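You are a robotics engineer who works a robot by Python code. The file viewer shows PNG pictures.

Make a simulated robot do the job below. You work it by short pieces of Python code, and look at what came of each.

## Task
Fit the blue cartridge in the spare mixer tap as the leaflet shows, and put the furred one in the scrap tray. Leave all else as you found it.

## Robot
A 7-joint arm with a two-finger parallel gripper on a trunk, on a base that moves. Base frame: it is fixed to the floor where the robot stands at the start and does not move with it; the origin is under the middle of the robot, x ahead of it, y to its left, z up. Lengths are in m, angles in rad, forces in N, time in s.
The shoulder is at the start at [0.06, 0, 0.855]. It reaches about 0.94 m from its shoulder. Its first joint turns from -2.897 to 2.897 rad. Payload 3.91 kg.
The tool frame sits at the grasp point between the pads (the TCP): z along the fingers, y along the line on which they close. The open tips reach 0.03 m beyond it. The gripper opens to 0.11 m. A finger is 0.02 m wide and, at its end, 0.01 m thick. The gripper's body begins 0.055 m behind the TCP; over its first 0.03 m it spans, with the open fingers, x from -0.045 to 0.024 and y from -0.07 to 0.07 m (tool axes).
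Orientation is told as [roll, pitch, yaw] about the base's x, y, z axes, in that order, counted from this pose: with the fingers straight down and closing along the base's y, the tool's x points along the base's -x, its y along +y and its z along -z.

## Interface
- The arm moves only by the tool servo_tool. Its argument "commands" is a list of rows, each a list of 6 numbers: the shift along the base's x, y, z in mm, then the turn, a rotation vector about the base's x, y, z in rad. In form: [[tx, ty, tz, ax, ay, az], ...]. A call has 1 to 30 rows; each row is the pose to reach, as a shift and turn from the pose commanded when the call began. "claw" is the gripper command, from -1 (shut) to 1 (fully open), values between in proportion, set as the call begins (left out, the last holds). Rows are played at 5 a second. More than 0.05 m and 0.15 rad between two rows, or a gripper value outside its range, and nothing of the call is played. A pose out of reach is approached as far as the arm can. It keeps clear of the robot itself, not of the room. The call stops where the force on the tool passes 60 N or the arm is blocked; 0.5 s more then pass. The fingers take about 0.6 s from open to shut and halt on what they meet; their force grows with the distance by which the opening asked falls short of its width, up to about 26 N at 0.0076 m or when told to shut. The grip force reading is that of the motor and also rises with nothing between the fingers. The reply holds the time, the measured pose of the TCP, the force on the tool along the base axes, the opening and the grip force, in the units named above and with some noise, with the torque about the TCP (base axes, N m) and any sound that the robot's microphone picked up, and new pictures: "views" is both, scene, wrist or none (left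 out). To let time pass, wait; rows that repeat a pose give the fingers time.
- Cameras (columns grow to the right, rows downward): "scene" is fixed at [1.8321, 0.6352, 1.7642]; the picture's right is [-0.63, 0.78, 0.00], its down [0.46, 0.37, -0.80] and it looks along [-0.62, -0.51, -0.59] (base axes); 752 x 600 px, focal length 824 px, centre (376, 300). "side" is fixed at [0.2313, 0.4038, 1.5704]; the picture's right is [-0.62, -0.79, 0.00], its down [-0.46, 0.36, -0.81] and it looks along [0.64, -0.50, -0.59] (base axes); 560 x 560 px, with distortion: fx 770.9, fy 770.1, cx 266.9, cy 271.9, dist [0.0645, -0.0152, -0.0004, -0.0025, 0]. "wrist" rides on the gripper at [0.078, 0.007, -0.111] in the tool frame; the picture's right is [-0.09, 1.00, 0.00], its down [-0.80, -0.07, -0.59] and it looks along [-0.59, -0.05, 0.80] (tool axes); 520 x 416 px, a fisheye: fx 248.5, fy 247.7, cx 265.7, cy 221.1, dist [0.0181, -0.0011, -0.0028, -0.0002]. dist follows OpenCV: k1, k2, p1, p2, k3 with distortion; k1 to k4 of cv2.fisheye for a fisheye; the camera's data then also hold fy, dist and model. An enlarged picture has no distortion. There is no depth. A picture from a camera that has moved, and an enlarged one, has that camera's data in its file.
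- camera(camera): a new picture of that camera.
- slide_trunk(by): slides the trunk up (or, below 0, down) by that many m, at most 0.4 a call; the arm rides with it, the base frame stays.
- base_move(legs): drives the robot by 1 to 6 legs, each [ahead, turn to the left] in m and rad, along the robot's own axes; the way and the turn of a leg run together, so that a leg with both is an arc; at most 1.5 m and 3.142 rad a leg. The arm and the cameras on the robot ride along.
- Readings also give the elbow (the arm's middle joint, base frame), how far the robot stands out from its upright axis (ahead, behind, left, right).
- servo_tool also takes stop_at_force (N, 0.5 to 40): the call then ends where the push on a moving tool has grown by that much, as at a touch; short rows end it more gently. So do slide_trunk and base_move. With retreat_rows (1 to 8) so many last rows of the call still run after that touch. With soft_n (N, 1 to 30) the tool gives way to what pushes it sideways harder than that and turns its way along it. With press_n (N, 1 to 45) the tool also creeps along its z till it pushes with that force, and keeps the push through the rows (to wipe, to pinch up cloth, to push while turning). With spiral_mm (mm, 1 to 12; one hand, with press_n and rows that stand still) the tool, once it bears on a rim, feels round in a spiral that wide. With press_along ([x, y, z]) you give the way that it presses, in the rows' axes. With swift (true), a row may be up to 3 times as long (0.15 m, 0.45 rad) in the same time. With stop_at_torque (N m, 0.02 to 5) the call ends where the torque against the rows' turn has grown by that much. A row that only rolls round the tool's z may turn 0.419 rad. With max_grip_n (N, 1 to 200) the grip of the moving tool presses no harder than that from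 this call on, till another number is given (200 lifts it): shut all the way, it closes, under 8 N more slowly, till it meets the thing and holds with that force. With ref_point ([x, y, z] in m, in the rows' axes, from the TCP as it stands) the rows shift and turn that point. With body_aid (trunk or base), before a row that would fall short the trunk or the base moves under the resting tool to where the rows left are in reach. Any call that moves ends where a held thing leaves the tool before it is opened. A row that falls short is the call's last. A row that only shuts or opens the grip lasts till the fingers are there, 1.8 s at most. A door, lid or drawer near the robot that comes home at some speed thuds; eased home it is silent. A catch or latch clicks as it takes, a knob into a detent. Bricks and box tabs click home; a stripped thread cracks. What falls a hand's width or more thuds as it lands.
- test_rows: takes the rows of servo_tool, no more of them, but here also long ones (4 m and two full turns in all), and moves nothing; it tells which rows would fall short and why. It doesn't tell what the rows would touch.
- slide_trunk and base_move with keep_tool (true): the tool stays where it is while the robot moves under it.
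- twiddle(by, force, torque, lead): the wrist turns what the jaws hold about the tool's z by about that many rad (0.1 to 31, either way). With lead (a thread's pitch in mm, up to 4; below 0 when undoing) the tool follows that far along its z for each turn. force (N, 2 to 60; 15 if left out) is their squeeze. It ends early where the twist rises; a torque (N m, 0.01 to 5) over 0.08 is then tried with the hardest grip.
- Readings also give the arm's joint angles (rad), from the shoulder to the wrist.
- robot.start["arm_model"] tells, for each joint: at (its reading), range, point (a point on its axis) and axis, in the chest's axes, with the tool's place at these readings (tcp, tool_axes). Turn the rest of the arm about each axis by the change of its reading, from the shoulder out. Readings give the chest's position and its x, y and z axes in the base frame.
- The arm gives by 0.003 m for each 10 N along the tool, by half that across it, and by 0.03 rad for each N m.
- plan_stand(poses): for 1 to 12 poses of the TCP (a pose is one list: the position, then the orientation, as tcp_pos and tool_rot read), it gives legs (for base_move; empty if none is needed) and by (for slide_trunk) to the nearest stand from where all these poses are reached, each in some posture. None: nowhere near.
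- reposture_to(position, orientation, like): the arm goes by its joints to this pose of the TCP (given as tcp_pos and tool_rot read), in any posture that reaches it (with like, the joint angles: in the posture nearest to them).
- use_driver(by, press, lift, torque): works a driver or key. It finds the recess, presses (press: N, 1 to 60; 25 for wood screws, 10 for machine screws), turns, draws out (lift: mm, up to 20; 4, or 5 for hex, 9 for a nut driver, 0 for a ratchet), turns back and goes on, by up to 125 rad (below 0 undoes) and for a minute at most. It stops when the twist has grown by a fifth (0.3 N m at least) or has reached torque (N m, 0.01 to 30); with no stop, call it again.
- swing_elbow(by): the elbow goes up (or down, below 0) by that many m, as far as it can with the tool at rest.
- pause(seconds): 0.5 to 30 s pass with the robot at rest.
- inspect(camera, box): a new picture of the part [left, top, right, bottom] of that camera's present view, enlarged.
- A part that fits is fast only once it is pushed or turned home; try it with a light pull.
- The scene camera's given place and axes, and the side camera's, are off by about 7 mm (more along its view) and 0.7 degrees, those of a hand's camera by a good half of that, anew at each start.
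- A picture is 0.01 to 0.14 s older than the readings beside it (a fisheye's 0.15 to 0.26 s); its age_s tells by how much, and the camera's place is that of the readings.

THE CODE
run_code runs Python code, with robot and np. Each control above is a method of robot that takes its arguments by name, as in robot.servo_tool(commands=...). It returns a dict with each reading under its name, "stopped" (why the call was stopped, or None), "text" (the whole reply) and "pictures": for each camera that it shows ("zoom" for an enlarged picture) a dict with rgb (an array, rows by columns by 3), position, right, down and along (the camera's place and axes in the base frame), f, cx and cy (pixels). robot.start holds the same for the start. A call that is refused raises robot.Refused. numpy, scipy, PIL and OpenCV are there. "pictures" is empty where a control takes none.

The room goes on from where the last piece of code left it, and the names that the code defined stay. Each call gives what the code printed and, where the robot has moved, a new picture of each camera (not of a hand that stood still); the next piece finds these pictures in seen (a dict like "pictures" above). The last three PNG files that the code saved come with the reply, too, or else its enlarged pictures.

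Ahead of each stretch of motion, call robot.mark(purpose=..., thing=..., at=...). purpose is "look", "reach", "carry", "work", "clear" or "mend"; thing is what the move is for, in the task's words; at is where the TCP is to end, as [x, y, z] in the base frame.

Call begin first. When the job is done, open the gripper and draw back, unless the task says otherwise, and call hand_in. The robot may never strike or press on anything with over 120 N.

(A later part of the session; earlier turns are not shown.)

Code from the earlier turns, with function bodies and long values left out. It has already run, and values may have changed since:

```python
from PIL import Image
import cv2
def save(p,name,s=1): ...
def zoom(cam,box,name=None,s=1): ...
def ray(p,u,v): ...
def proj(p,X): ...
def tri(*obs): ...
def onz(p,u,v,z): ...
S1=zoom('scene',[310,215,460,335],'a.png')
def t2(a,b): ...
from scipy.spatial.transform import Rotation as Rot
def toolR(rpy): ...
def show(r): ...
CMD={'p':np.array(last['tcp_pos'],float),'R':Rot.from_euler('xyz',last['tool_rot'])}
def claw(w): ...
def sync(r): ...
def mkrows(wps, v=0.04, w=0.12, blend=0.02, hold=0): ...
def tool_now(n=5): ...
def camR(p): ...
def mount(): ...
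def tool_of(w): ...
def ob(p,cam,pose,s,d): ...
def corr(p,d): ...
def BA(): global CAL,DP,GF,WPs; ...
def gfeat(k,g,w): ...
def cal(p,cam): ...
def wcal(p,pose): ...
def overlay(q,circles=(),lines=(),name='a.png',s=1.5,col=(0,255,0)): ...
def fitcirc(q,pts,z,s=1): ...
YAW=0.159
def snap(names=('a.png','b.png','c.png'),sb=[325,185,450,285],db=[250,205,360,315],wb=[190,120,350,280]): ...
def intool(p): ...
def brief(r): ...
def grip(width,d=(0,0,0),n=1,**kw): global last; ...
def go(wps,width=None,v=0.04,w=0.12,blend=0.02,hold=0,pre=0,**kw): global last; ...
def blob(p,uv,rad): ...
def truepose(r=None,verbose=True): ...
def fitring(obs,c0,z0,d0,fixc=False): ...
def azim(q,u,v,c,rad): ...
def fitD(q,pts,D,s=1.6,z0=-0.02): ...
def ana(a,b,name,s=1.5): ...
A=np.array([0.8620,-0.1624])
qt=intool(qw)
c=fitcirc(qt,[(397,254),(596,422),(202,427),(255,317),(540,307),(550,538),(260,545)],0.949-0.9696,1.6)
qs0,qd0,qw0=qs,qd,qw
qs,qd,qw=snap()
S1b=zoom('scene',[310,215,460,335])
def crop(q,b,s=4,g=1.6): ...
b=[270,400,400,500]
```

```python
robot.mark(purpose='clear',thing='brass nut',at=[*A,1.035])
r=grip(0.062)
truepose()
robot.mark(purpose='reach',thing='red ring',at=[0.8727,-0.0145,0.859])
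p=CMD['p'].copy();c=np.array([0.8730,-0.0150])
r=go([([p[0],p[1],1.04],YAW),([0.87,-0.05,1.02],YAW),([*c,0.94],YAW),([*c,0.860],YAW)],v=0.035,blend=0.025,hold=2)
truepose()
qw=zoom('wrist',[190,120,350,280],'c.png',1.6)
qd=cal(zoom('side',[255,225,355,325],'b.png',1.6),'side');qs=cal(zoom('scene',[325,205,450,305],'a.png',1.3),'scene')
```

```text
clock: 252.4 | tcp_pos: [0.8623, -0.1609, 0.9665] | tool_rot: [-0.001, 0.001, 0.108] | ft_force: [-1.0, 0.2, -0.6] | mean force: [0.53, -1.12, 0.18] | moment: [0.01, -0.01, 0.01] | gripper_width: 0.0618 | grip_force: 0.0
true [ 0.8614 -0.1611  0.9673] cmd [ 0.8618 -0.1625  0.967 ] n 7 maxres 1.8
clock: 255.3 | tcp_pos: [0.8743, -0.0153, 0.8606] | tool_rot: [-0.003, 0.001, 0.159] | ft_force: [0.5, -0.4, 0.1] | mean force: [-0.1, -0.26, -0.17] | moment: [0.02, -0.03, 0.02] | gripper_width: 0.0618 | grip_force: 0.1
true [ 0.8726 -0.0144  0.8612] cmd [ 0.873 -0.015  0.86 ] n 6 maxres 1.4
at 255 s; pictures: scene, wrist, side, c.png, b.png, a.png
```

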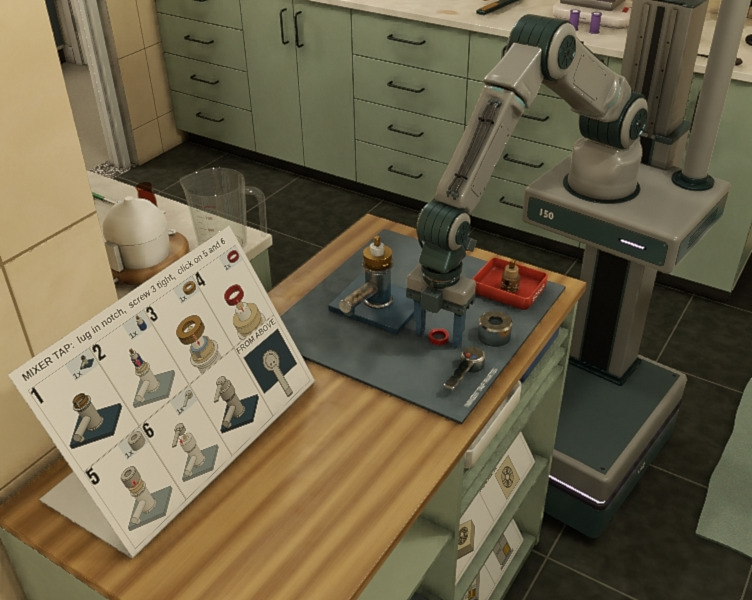

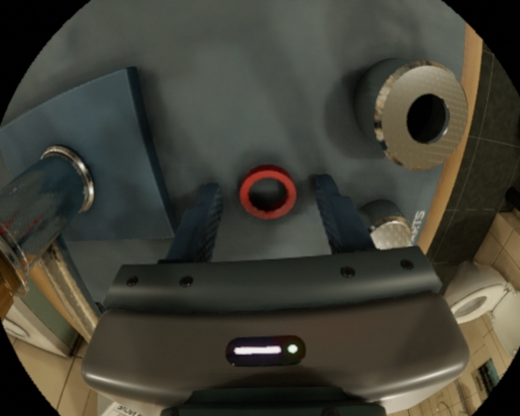

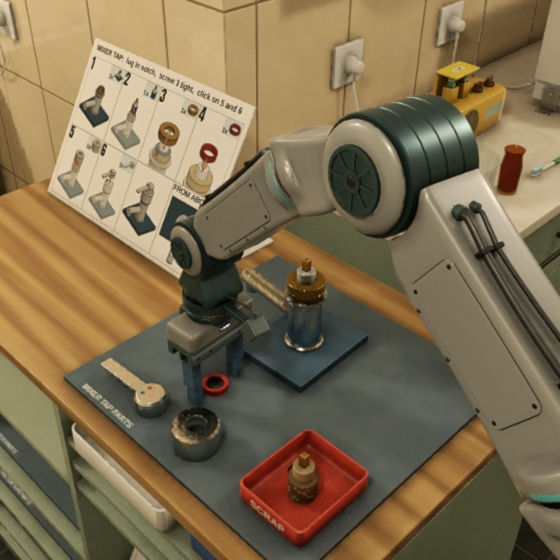

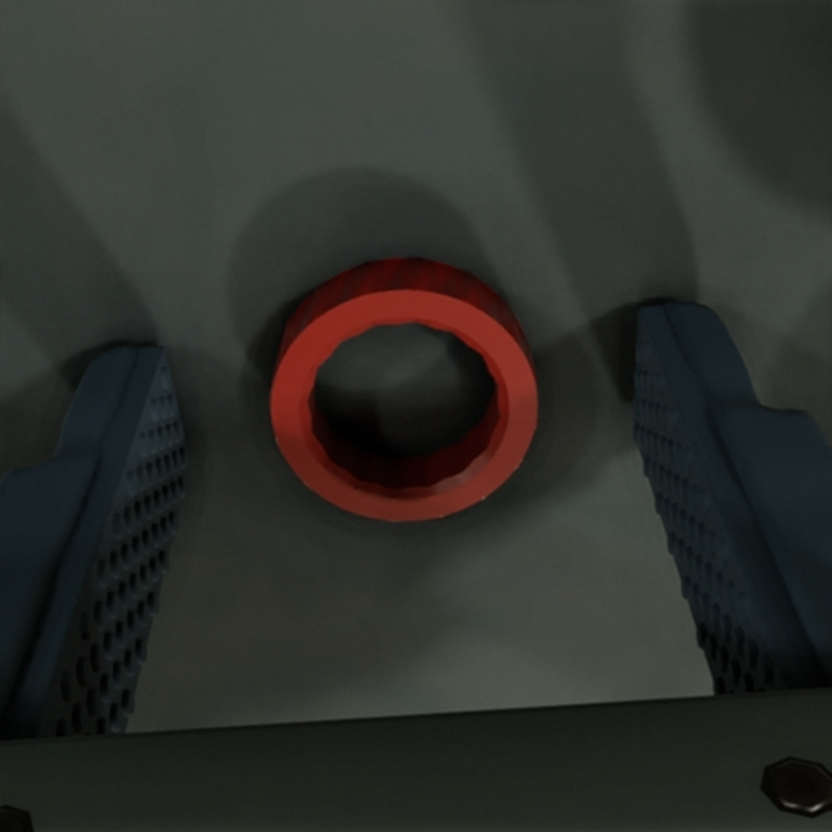

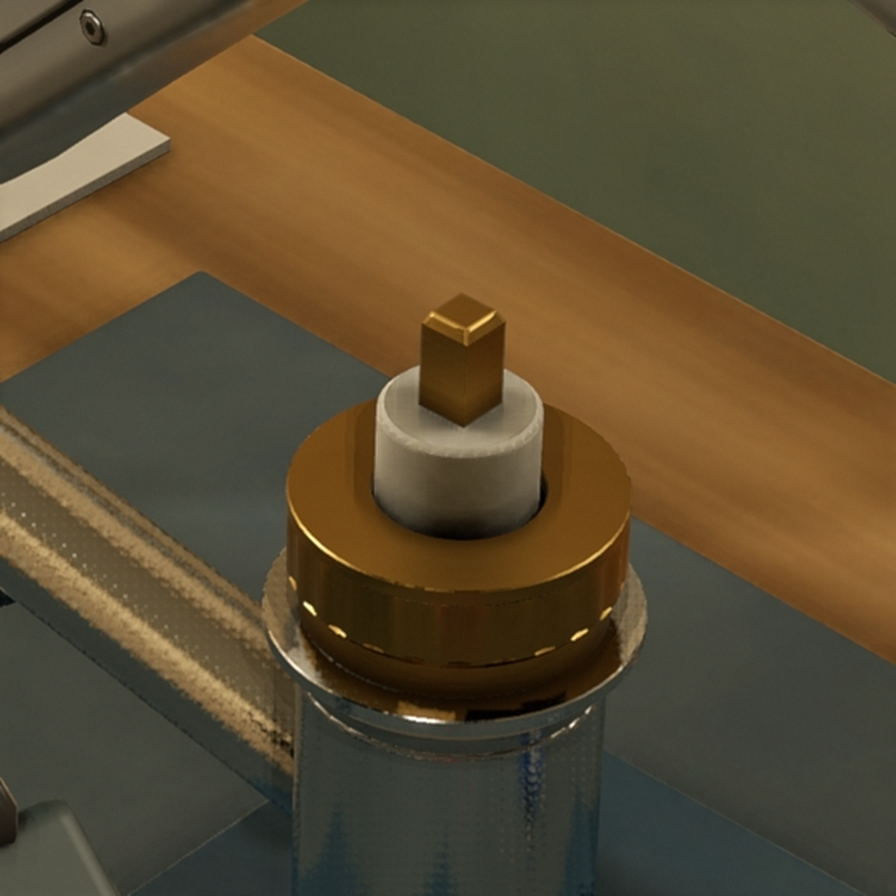

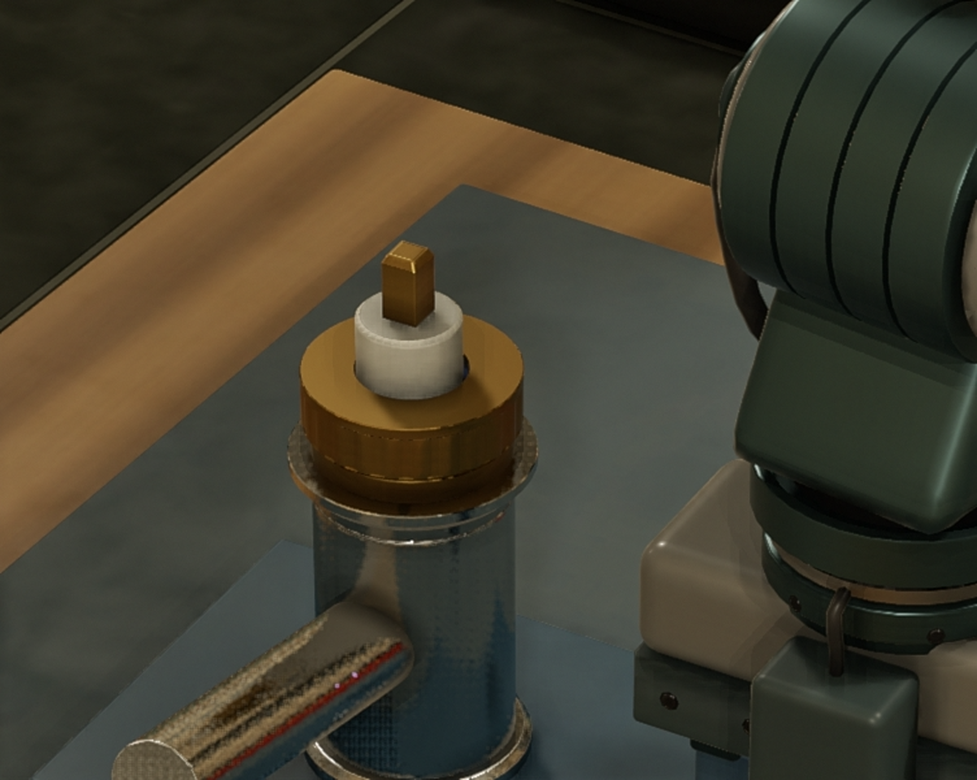

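```python
STEM=tri((qs,408/1.3,250/1.3),(qd,462.5/1.6,310/1.6));print(STEM)
r=grip(0.0305,d=(0,0,-1.0),n=5)
truepose()
assert r['grip_force']>6 and 0.032<r['gripper_width']<0.037
robot.mark(purpose='carry',thing='red ring',at=[*A,0.981])
p=CMD['p'].copy();AC=np.array([0.8632,-0.1630])
r=go([([p[0],p[1],0.97],YAW),([0.868,-0.09,1.035],YAW),([*AC,1.035],YAW),([*AC,1.002],YAW)],v=0.03,blend=0.02,hold=2)
truepose()
qs,qd,qw=snap()
```

```text
(array([ 0.8626, -0.1624,  0.9821]), [0.1, 0.1])
clock: 256.4 | tcp_pos: [0.8747, -0.015, 0.8603] | tool_rot: [-0.003, 0.001, 0.159] | ft_force: [-0.1, -0.4, 0.8] | mean force: [-0.6, -0.53, 1.43] | moment: [0.02, 0.02, -0.01] | gripper_width: 0.0341 | grip_force: 12.7
true [ 0.8731 -0.0141  0.8609] cmd [ 0.873 -0.015  0.859] n 6 maxres 1.3
clock: 259.5 | tcp_pos: [0.8655, -0.1646, 1.0027] | tool_rot: [-0.003, 0.001, 0.159] | ft_force: [-0.3, 0.0, -1.3] | mean force: [0.06, 0.02, 0.41] | moment: [0.01, 0.02, 0.0] | gripper_width: 0.0341 | grip_force: 12.7
true [ 0.8651 -0.1635  1.0021] cmd [ 0.8632 -0.163   1.002 ] n 7 maxres 1.2
at 260 s; pictures: scene, wrist, side, a.png, b.png, c.png
```

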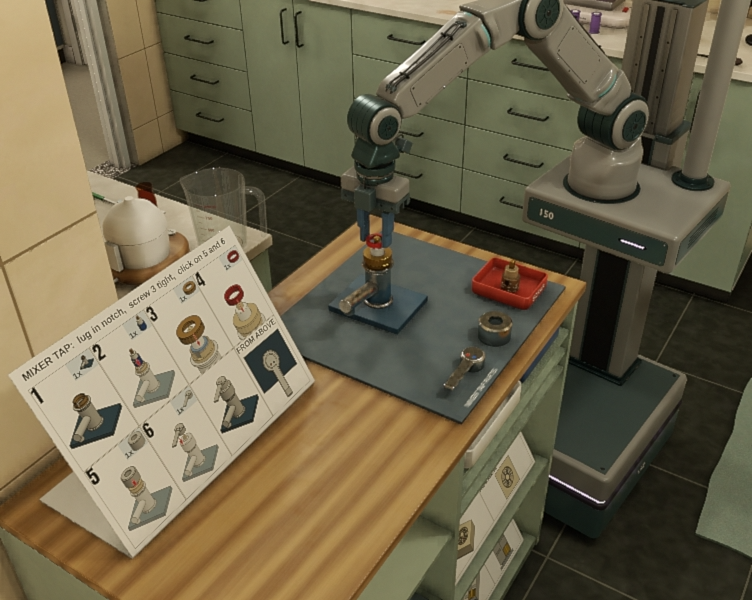

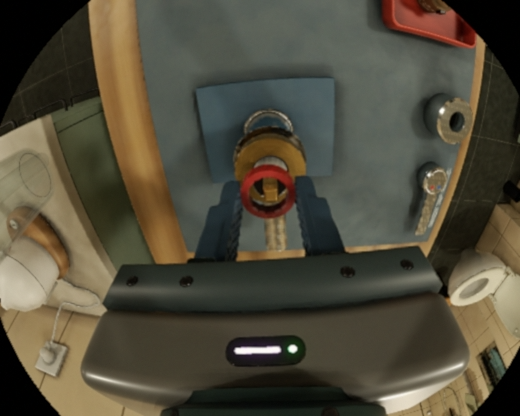

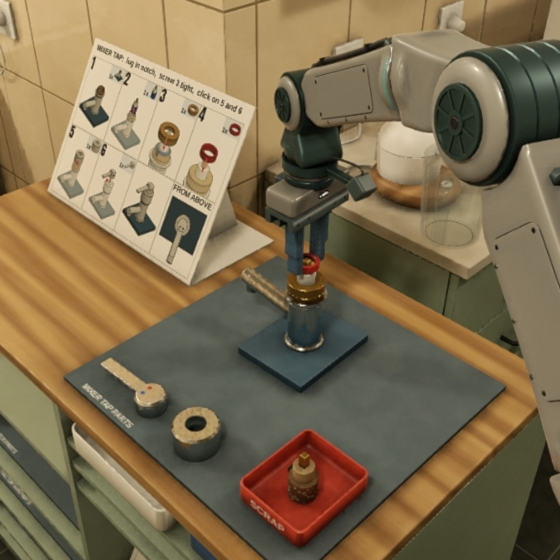

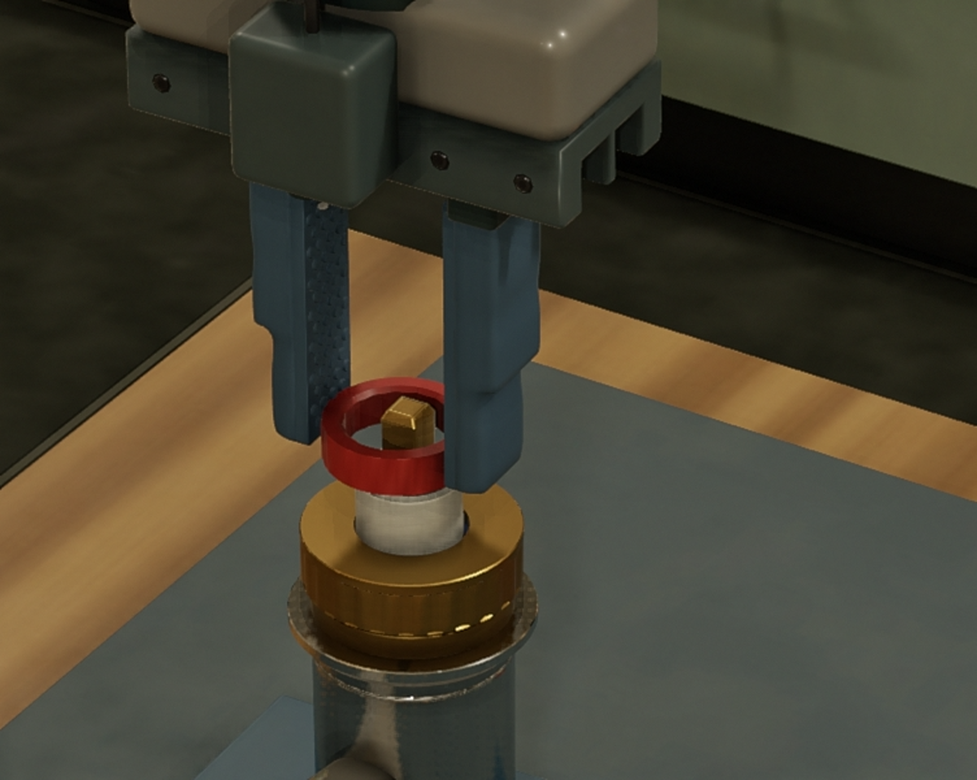

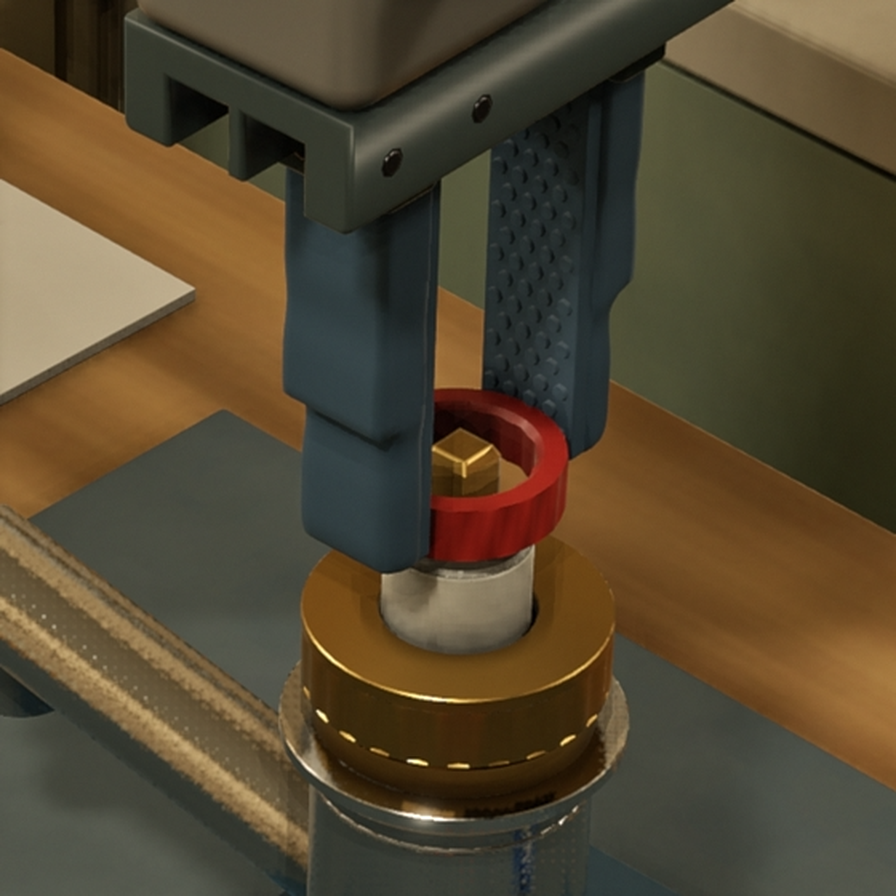

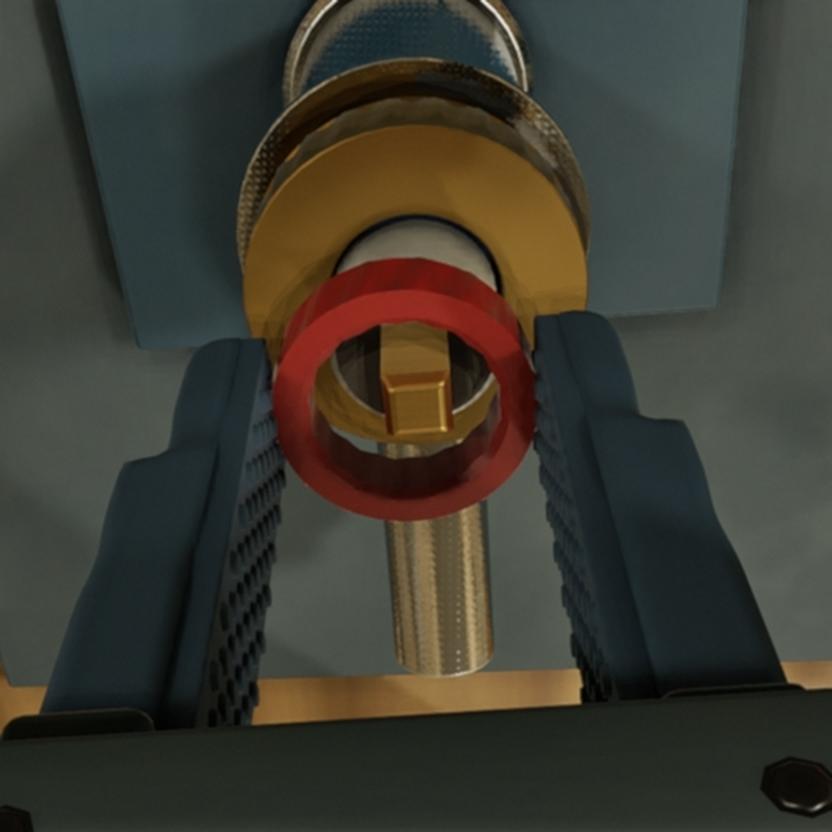

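```python
robot.mark(purpose='work',thing='red ring',at=[*A,0.982])
c=CMD['p'][:2]+[-0.0021,0.0012]
r=go([([*c,1.001],YAW),([*c,0.976],YAW)],v=0.003,blend=0.001,stop_at_force=3)
truepose()
qs,qd,qw=snap()
```

```text
clock: 261.2 | tcp_pos: [0.8631, -0.1629, 0.9955] | tool_rot: [-0.003, 0.001, 0.159] | ft_force: [0.4, -0.4, -0.3] | moment: [0.01, -0.02, 0.04] | gripper_width: 0.0341 | grip_force: 12.9 | stopped in row 6: the force on the tool changed by as much as was asked; the commanded pose now lies on the row's line, as far along as the tool got
true [ 0.8626 -0.1621  0.9951] cmd [ 0.8611 -0.1618  0.9955] n 7 maxres 1.5
at 261 s; pictures: scene, wrist, side, a.png, b.png, c.png
```

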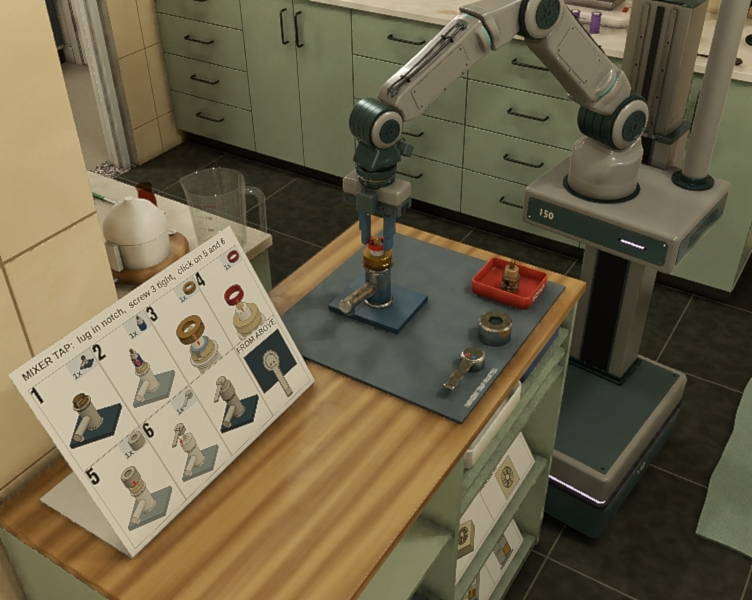

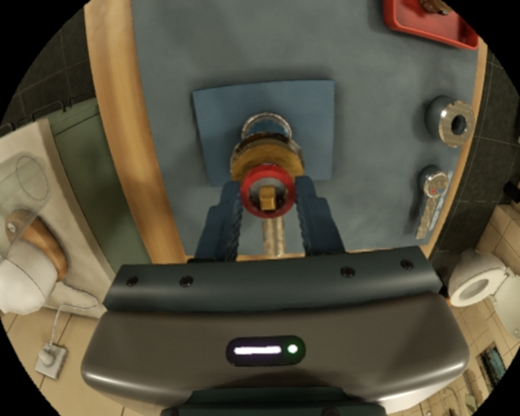

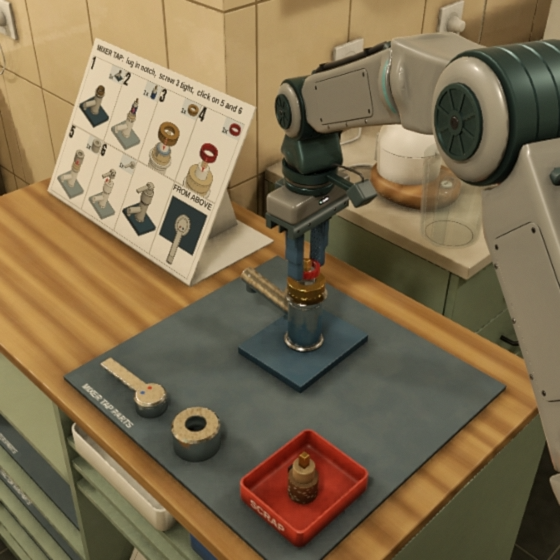

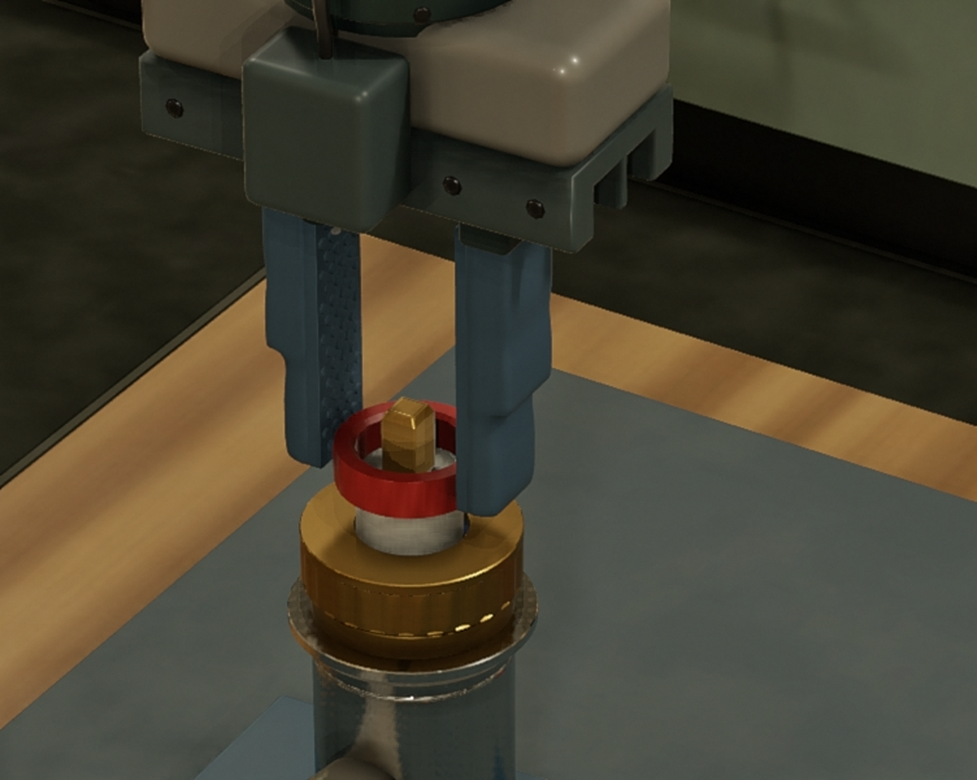

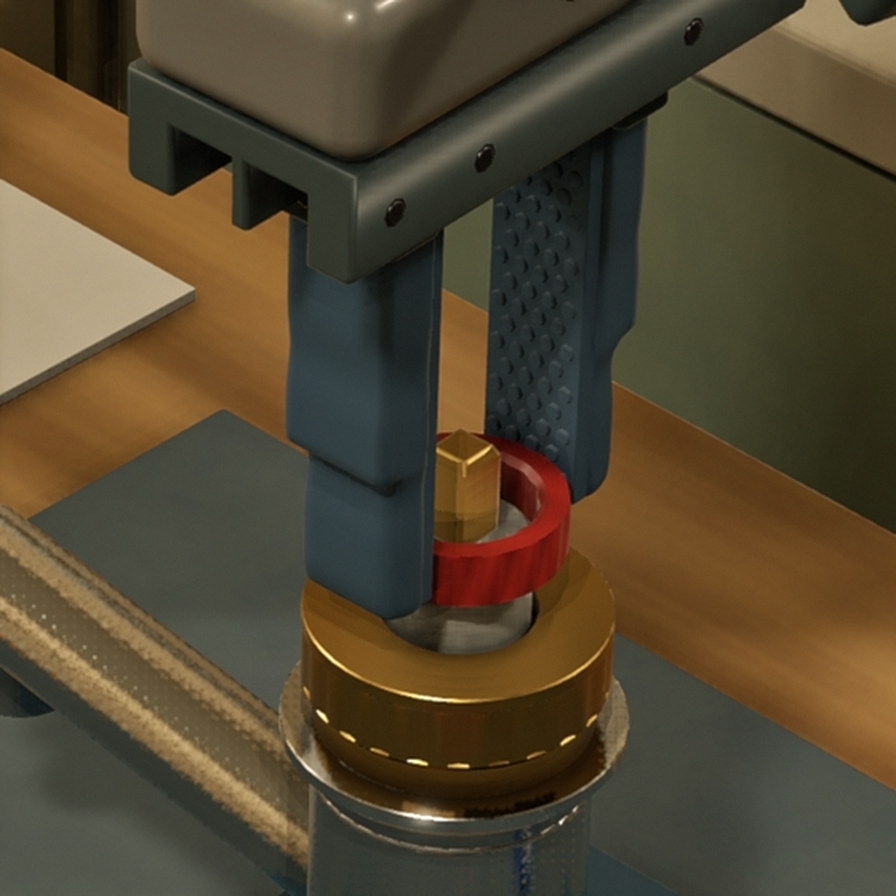

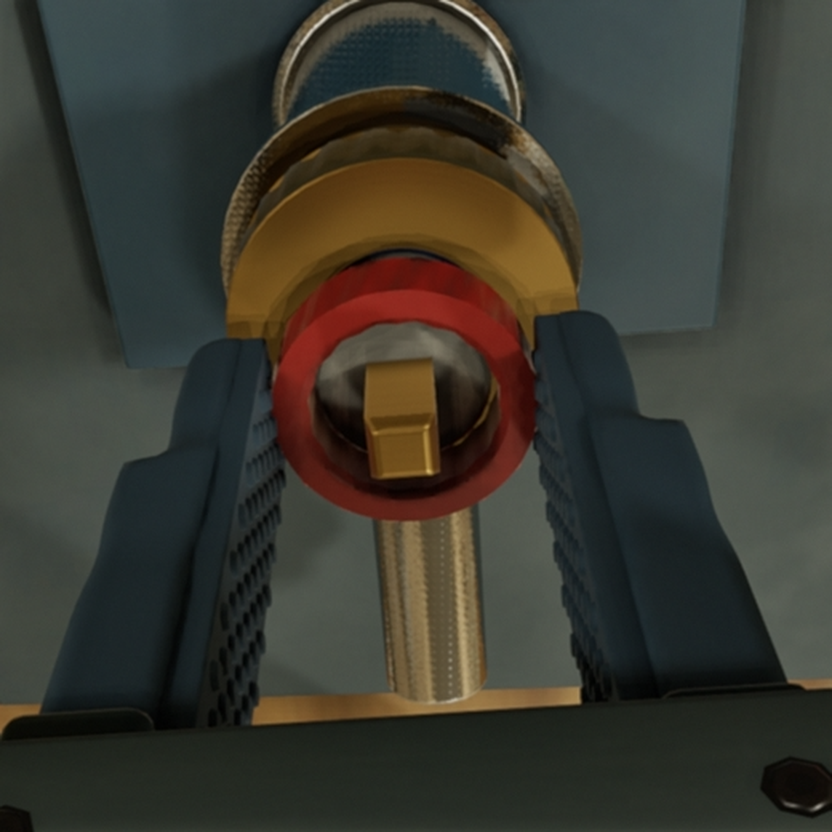

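```python
c=CMD['p'][:2]+[0.0006,-0.0002]
r=go([([*c,0.9952],YAW),([*c,0.977],YAW)],v=0.002,blend=0.0002,stop_at_force=5,soft_n=2)
truepose()
qs,qd,qw=snap()
```

```text
clock: 263.8 | tcp_pos: [0.864, -0.1629, 0.9827] | tool_rot: [-0.003, 0.001, 0.159] | ft_force: [0.0, -1.1, 0.6] | moment: [0.0, 0.01, 0.01] | gripper_width: 0.0341 | grip_force: 13.5 | stopped in row 11: the force on the tool changed by as much as was asked; the commanded pose now lies on the row's line, as far along as the tool got
true [ 0.8626 -0.1623  0.9823] cmd [ 0.8617 -0.162   0.9827] n 7 maxres 1.6
at 264 s; pictures: scene, wrist, side, a.png, b.png, c.png
```

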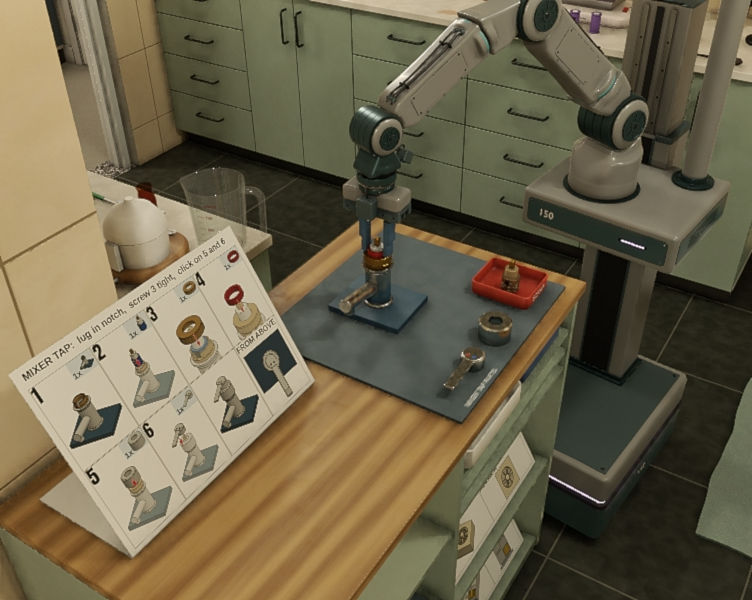

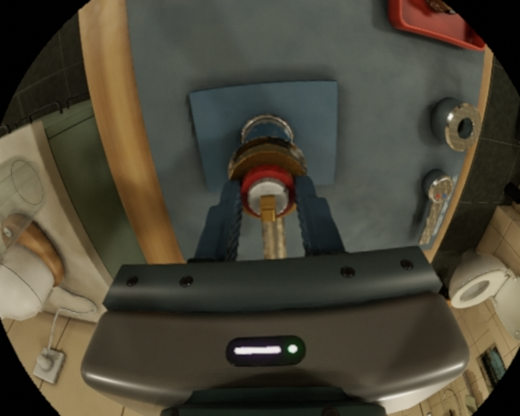

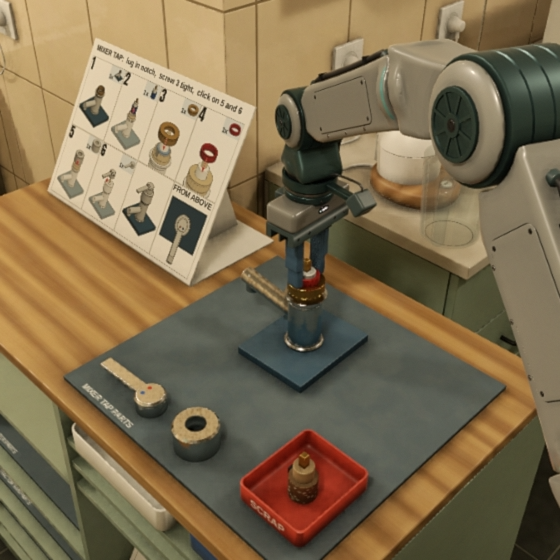

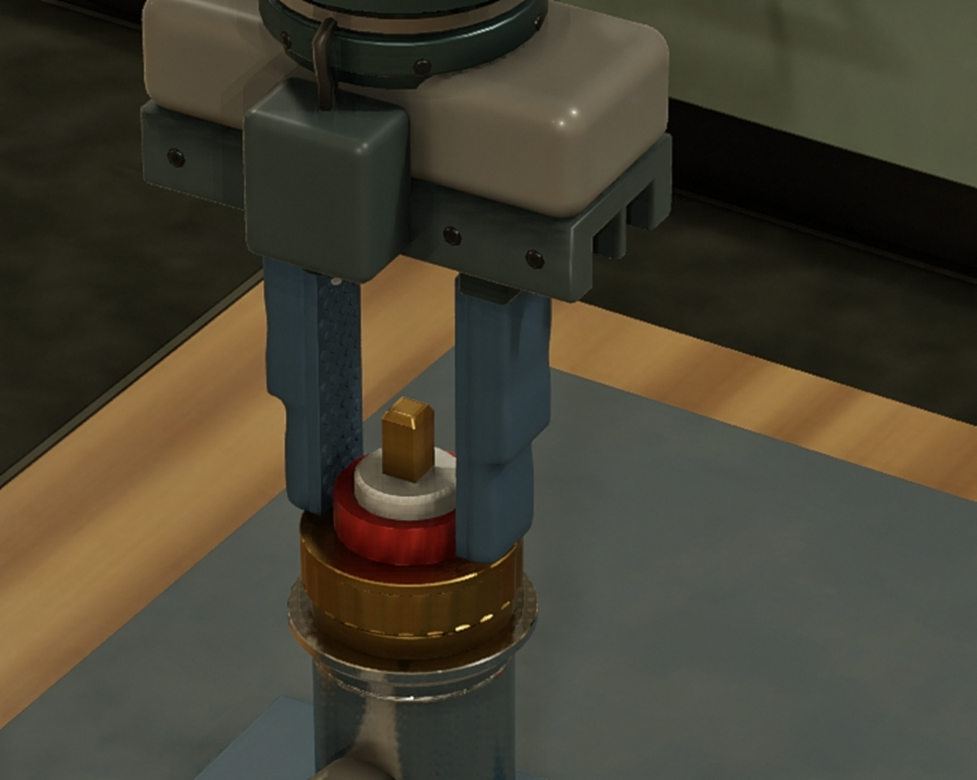

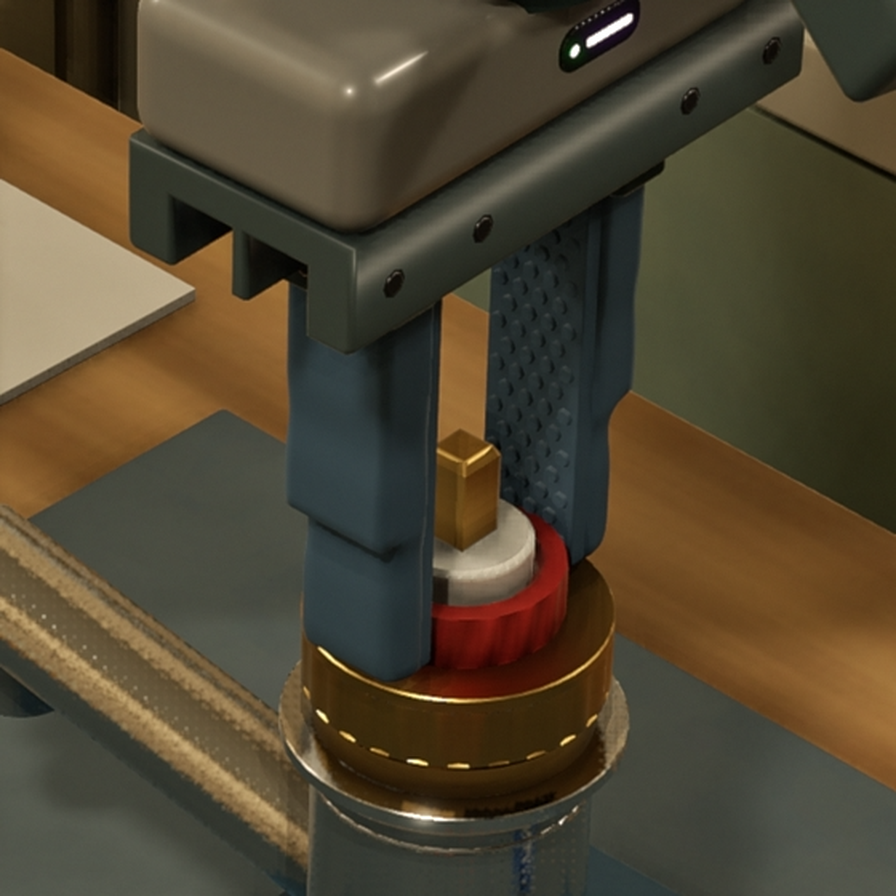

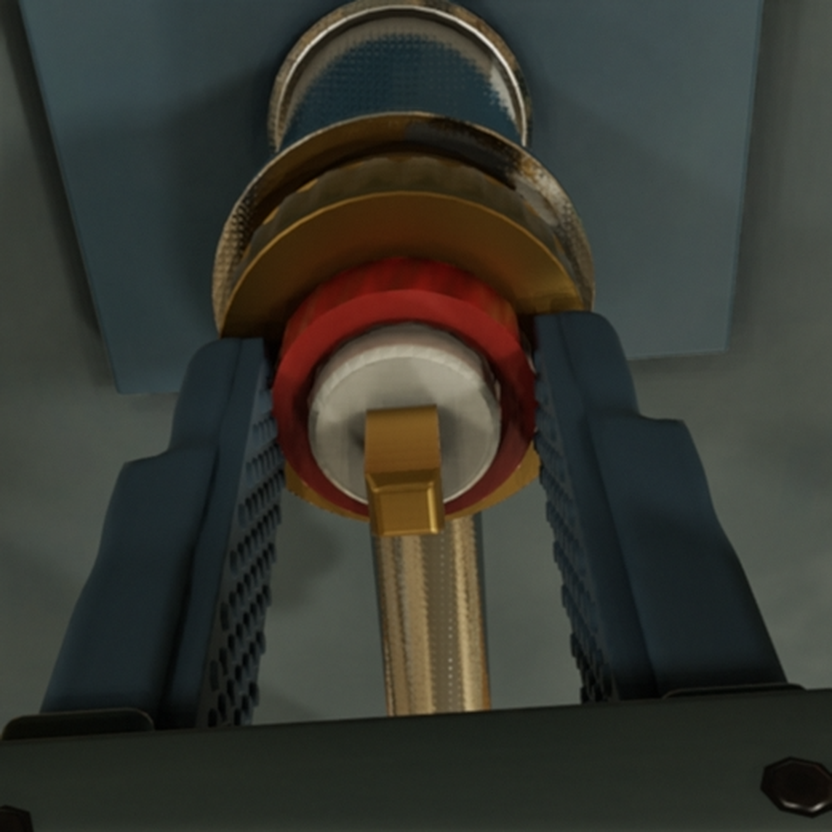

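```python
robot.mark(purpose='clear',thing='red ring',at=[*A,1.035])
r=grip(0.05)
robot.mark(purpose='reach',thing='dome of the mixer tap',at=[0.8047,0.0599,0.862])
p=CMD['p'].copy();c=np.array([0.8048,0.0592])
r=go([([p[0],p[1],1.04],YAW),([0.83,-0.03,1.02],YAW),([*c,0.96],YAW),([*c,0.8615],YAW)],width=0.076,v=0.035,blend=0.025,hold=2)
truepose()
qw=zoom('wrist',[190,120,350,280],'c.png',1.6)
qd=cal(zoom('side',[255,225,355,325],'b.png',1.6),'side');qs=cal(zoom('scene',[325,205,450,305],'a.png',1.3),'scene')
```

```text
clock: 264.4 | tcp_pos: [0.8641, -0.1629, 0.9825] | tool_rot: [-0.003, 0.001, 0.159] | ft_force: [0.0, 0.0, -0.3] | mean force: [0.18, -0.15, 0.23] | moment: [-0.01, 0.03, 0.01] | gripper_width: 0.0501 | grip_force: 0.1
clock: 267.8 | tcp_pos: [0.8068, 0.0586, 0.8614] | tool_rot: [-0.003, 0.001, 0.159] | ft_force: [-0.3, 0.5, 0.2] | mean force: [0.19, -0.62, -0.28] | moment: [-0.01, 0.0, 0.0] | gripper_width: 0.0762 | grip_force: 0.0
true [0.8056 0.0591 0.8617] cmd [0.8048 0.0592 0.8615] n 6 maxres 2.4
at 268 s; pictures: scene, wrist, side, c.png, b.png, a.png
```

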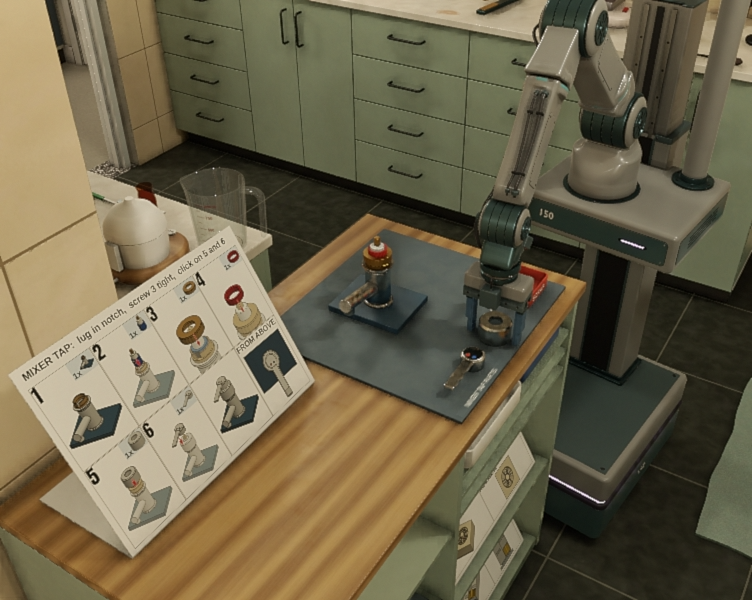

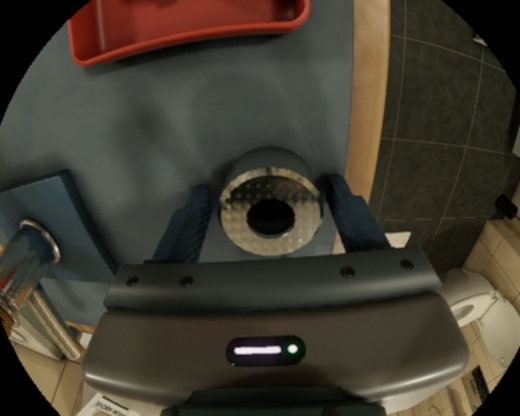

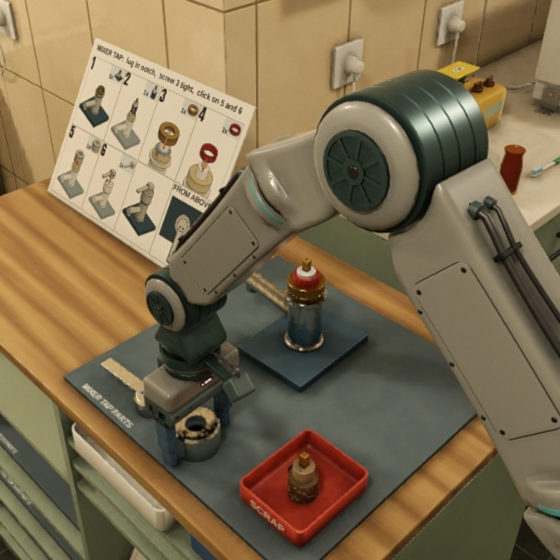

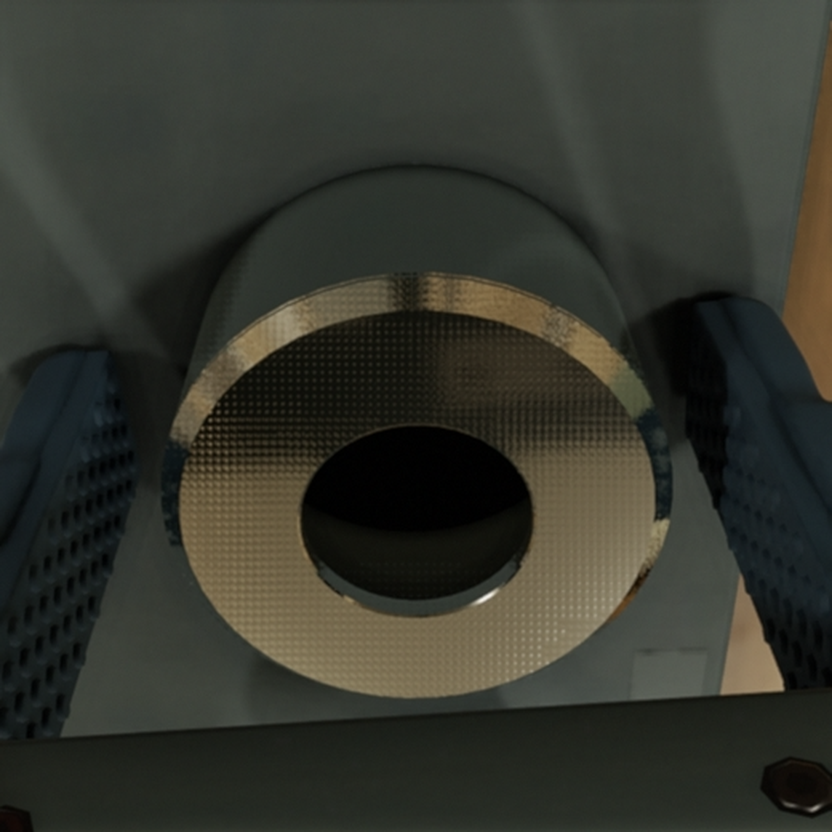

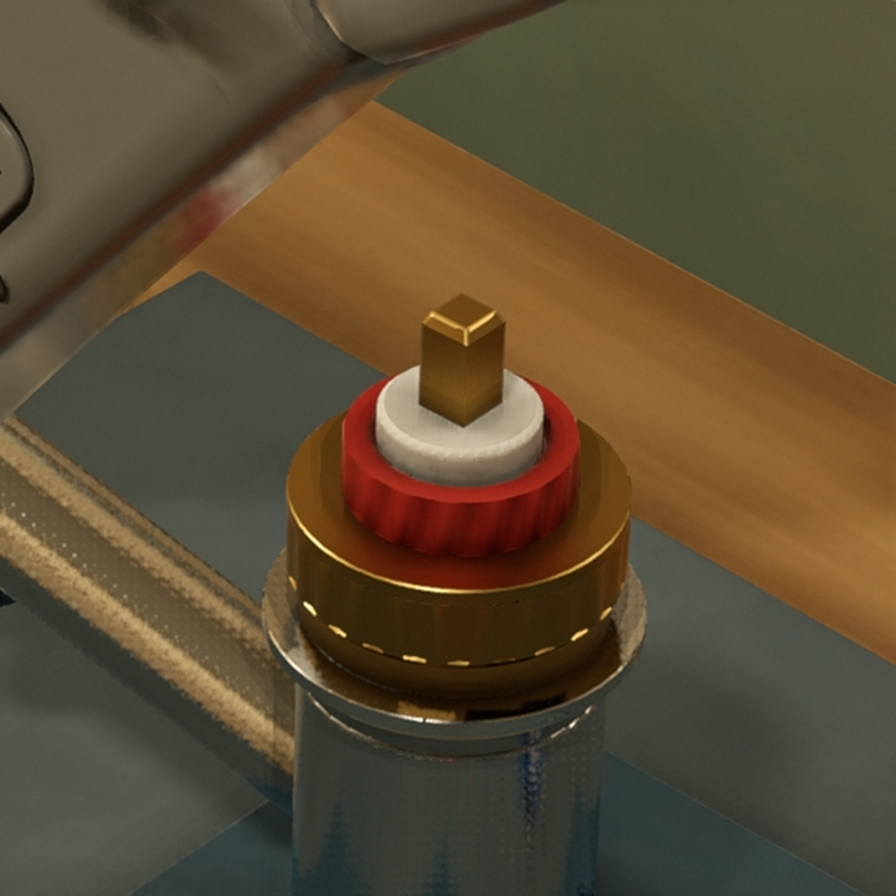

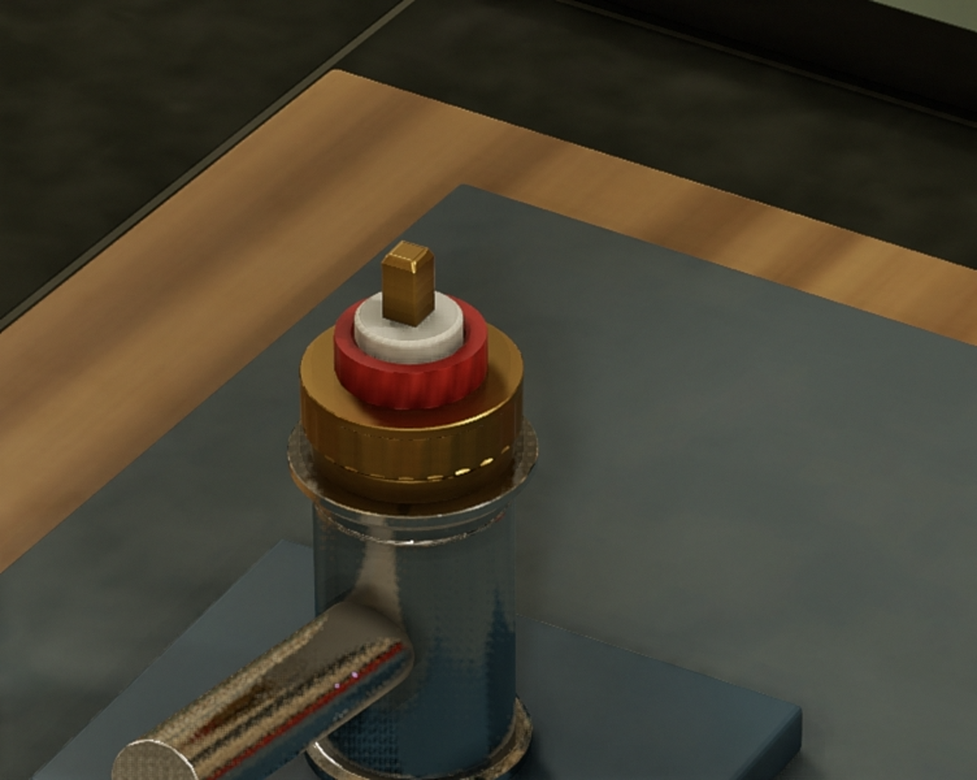

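```python
r=grip(0,d=(-1.0,0.9,0),n=5)
truepose()
assert r['grip_force']>15 and 0.055<r['gripper_width']<0.06
robot.mark(purpose='carry',thing='dome of the mixer tap',at=[*A,0.961])
p=CMD['p'].copy();AC=np.array([0.8612,-0.1620])
r=go([([p[0],p[1],0.97],YAW),([0.84,-0.08,1.045],YAW),([*AC,1.045],YAW),([*AC,0.990],YAW)],v=0.03,blend=0.02,hold=2)
truepose()
qs,qd,qw=snap()
```

```text
clock: 268.9 | tcp_pos: [0.8065, 0.0598, 0.8626] | tool_rot: [-0.003, 0.001, 0.159] | ft_force: [0.1, 0.1, -0.2] | mean force: [0.0, 0.31, -0.25] | moment: [-0.01, 0.01, -0.01] | gripper_width: 0.0579 | grip_force: 26.1
true [0.8053 0.0607 0.8618] cmd [0.8038 0.0601 0.8615] n 7 maxres 17.7
clock: 272.6 | tcp_pos: [0.8638, -0.1621, 0.988] | tool_rot: [-0.001, 0.001, 0.159] | ft_force: [0.4, 0.0, 0.2] | mean force: [0.03, -0.18, -0.33] | moment: [0.0, 0.03, -0.01] | gripper_width: 0.0579 | grip_force: 26.3
true [ 0.8614 -0.1627  0.9889] cmd [ 0.8612 -0.162   0.99  ] n 7 maxres 2.0
at 273 s; pictures: scene, wrist, side, a.png, b.png, c.png
```

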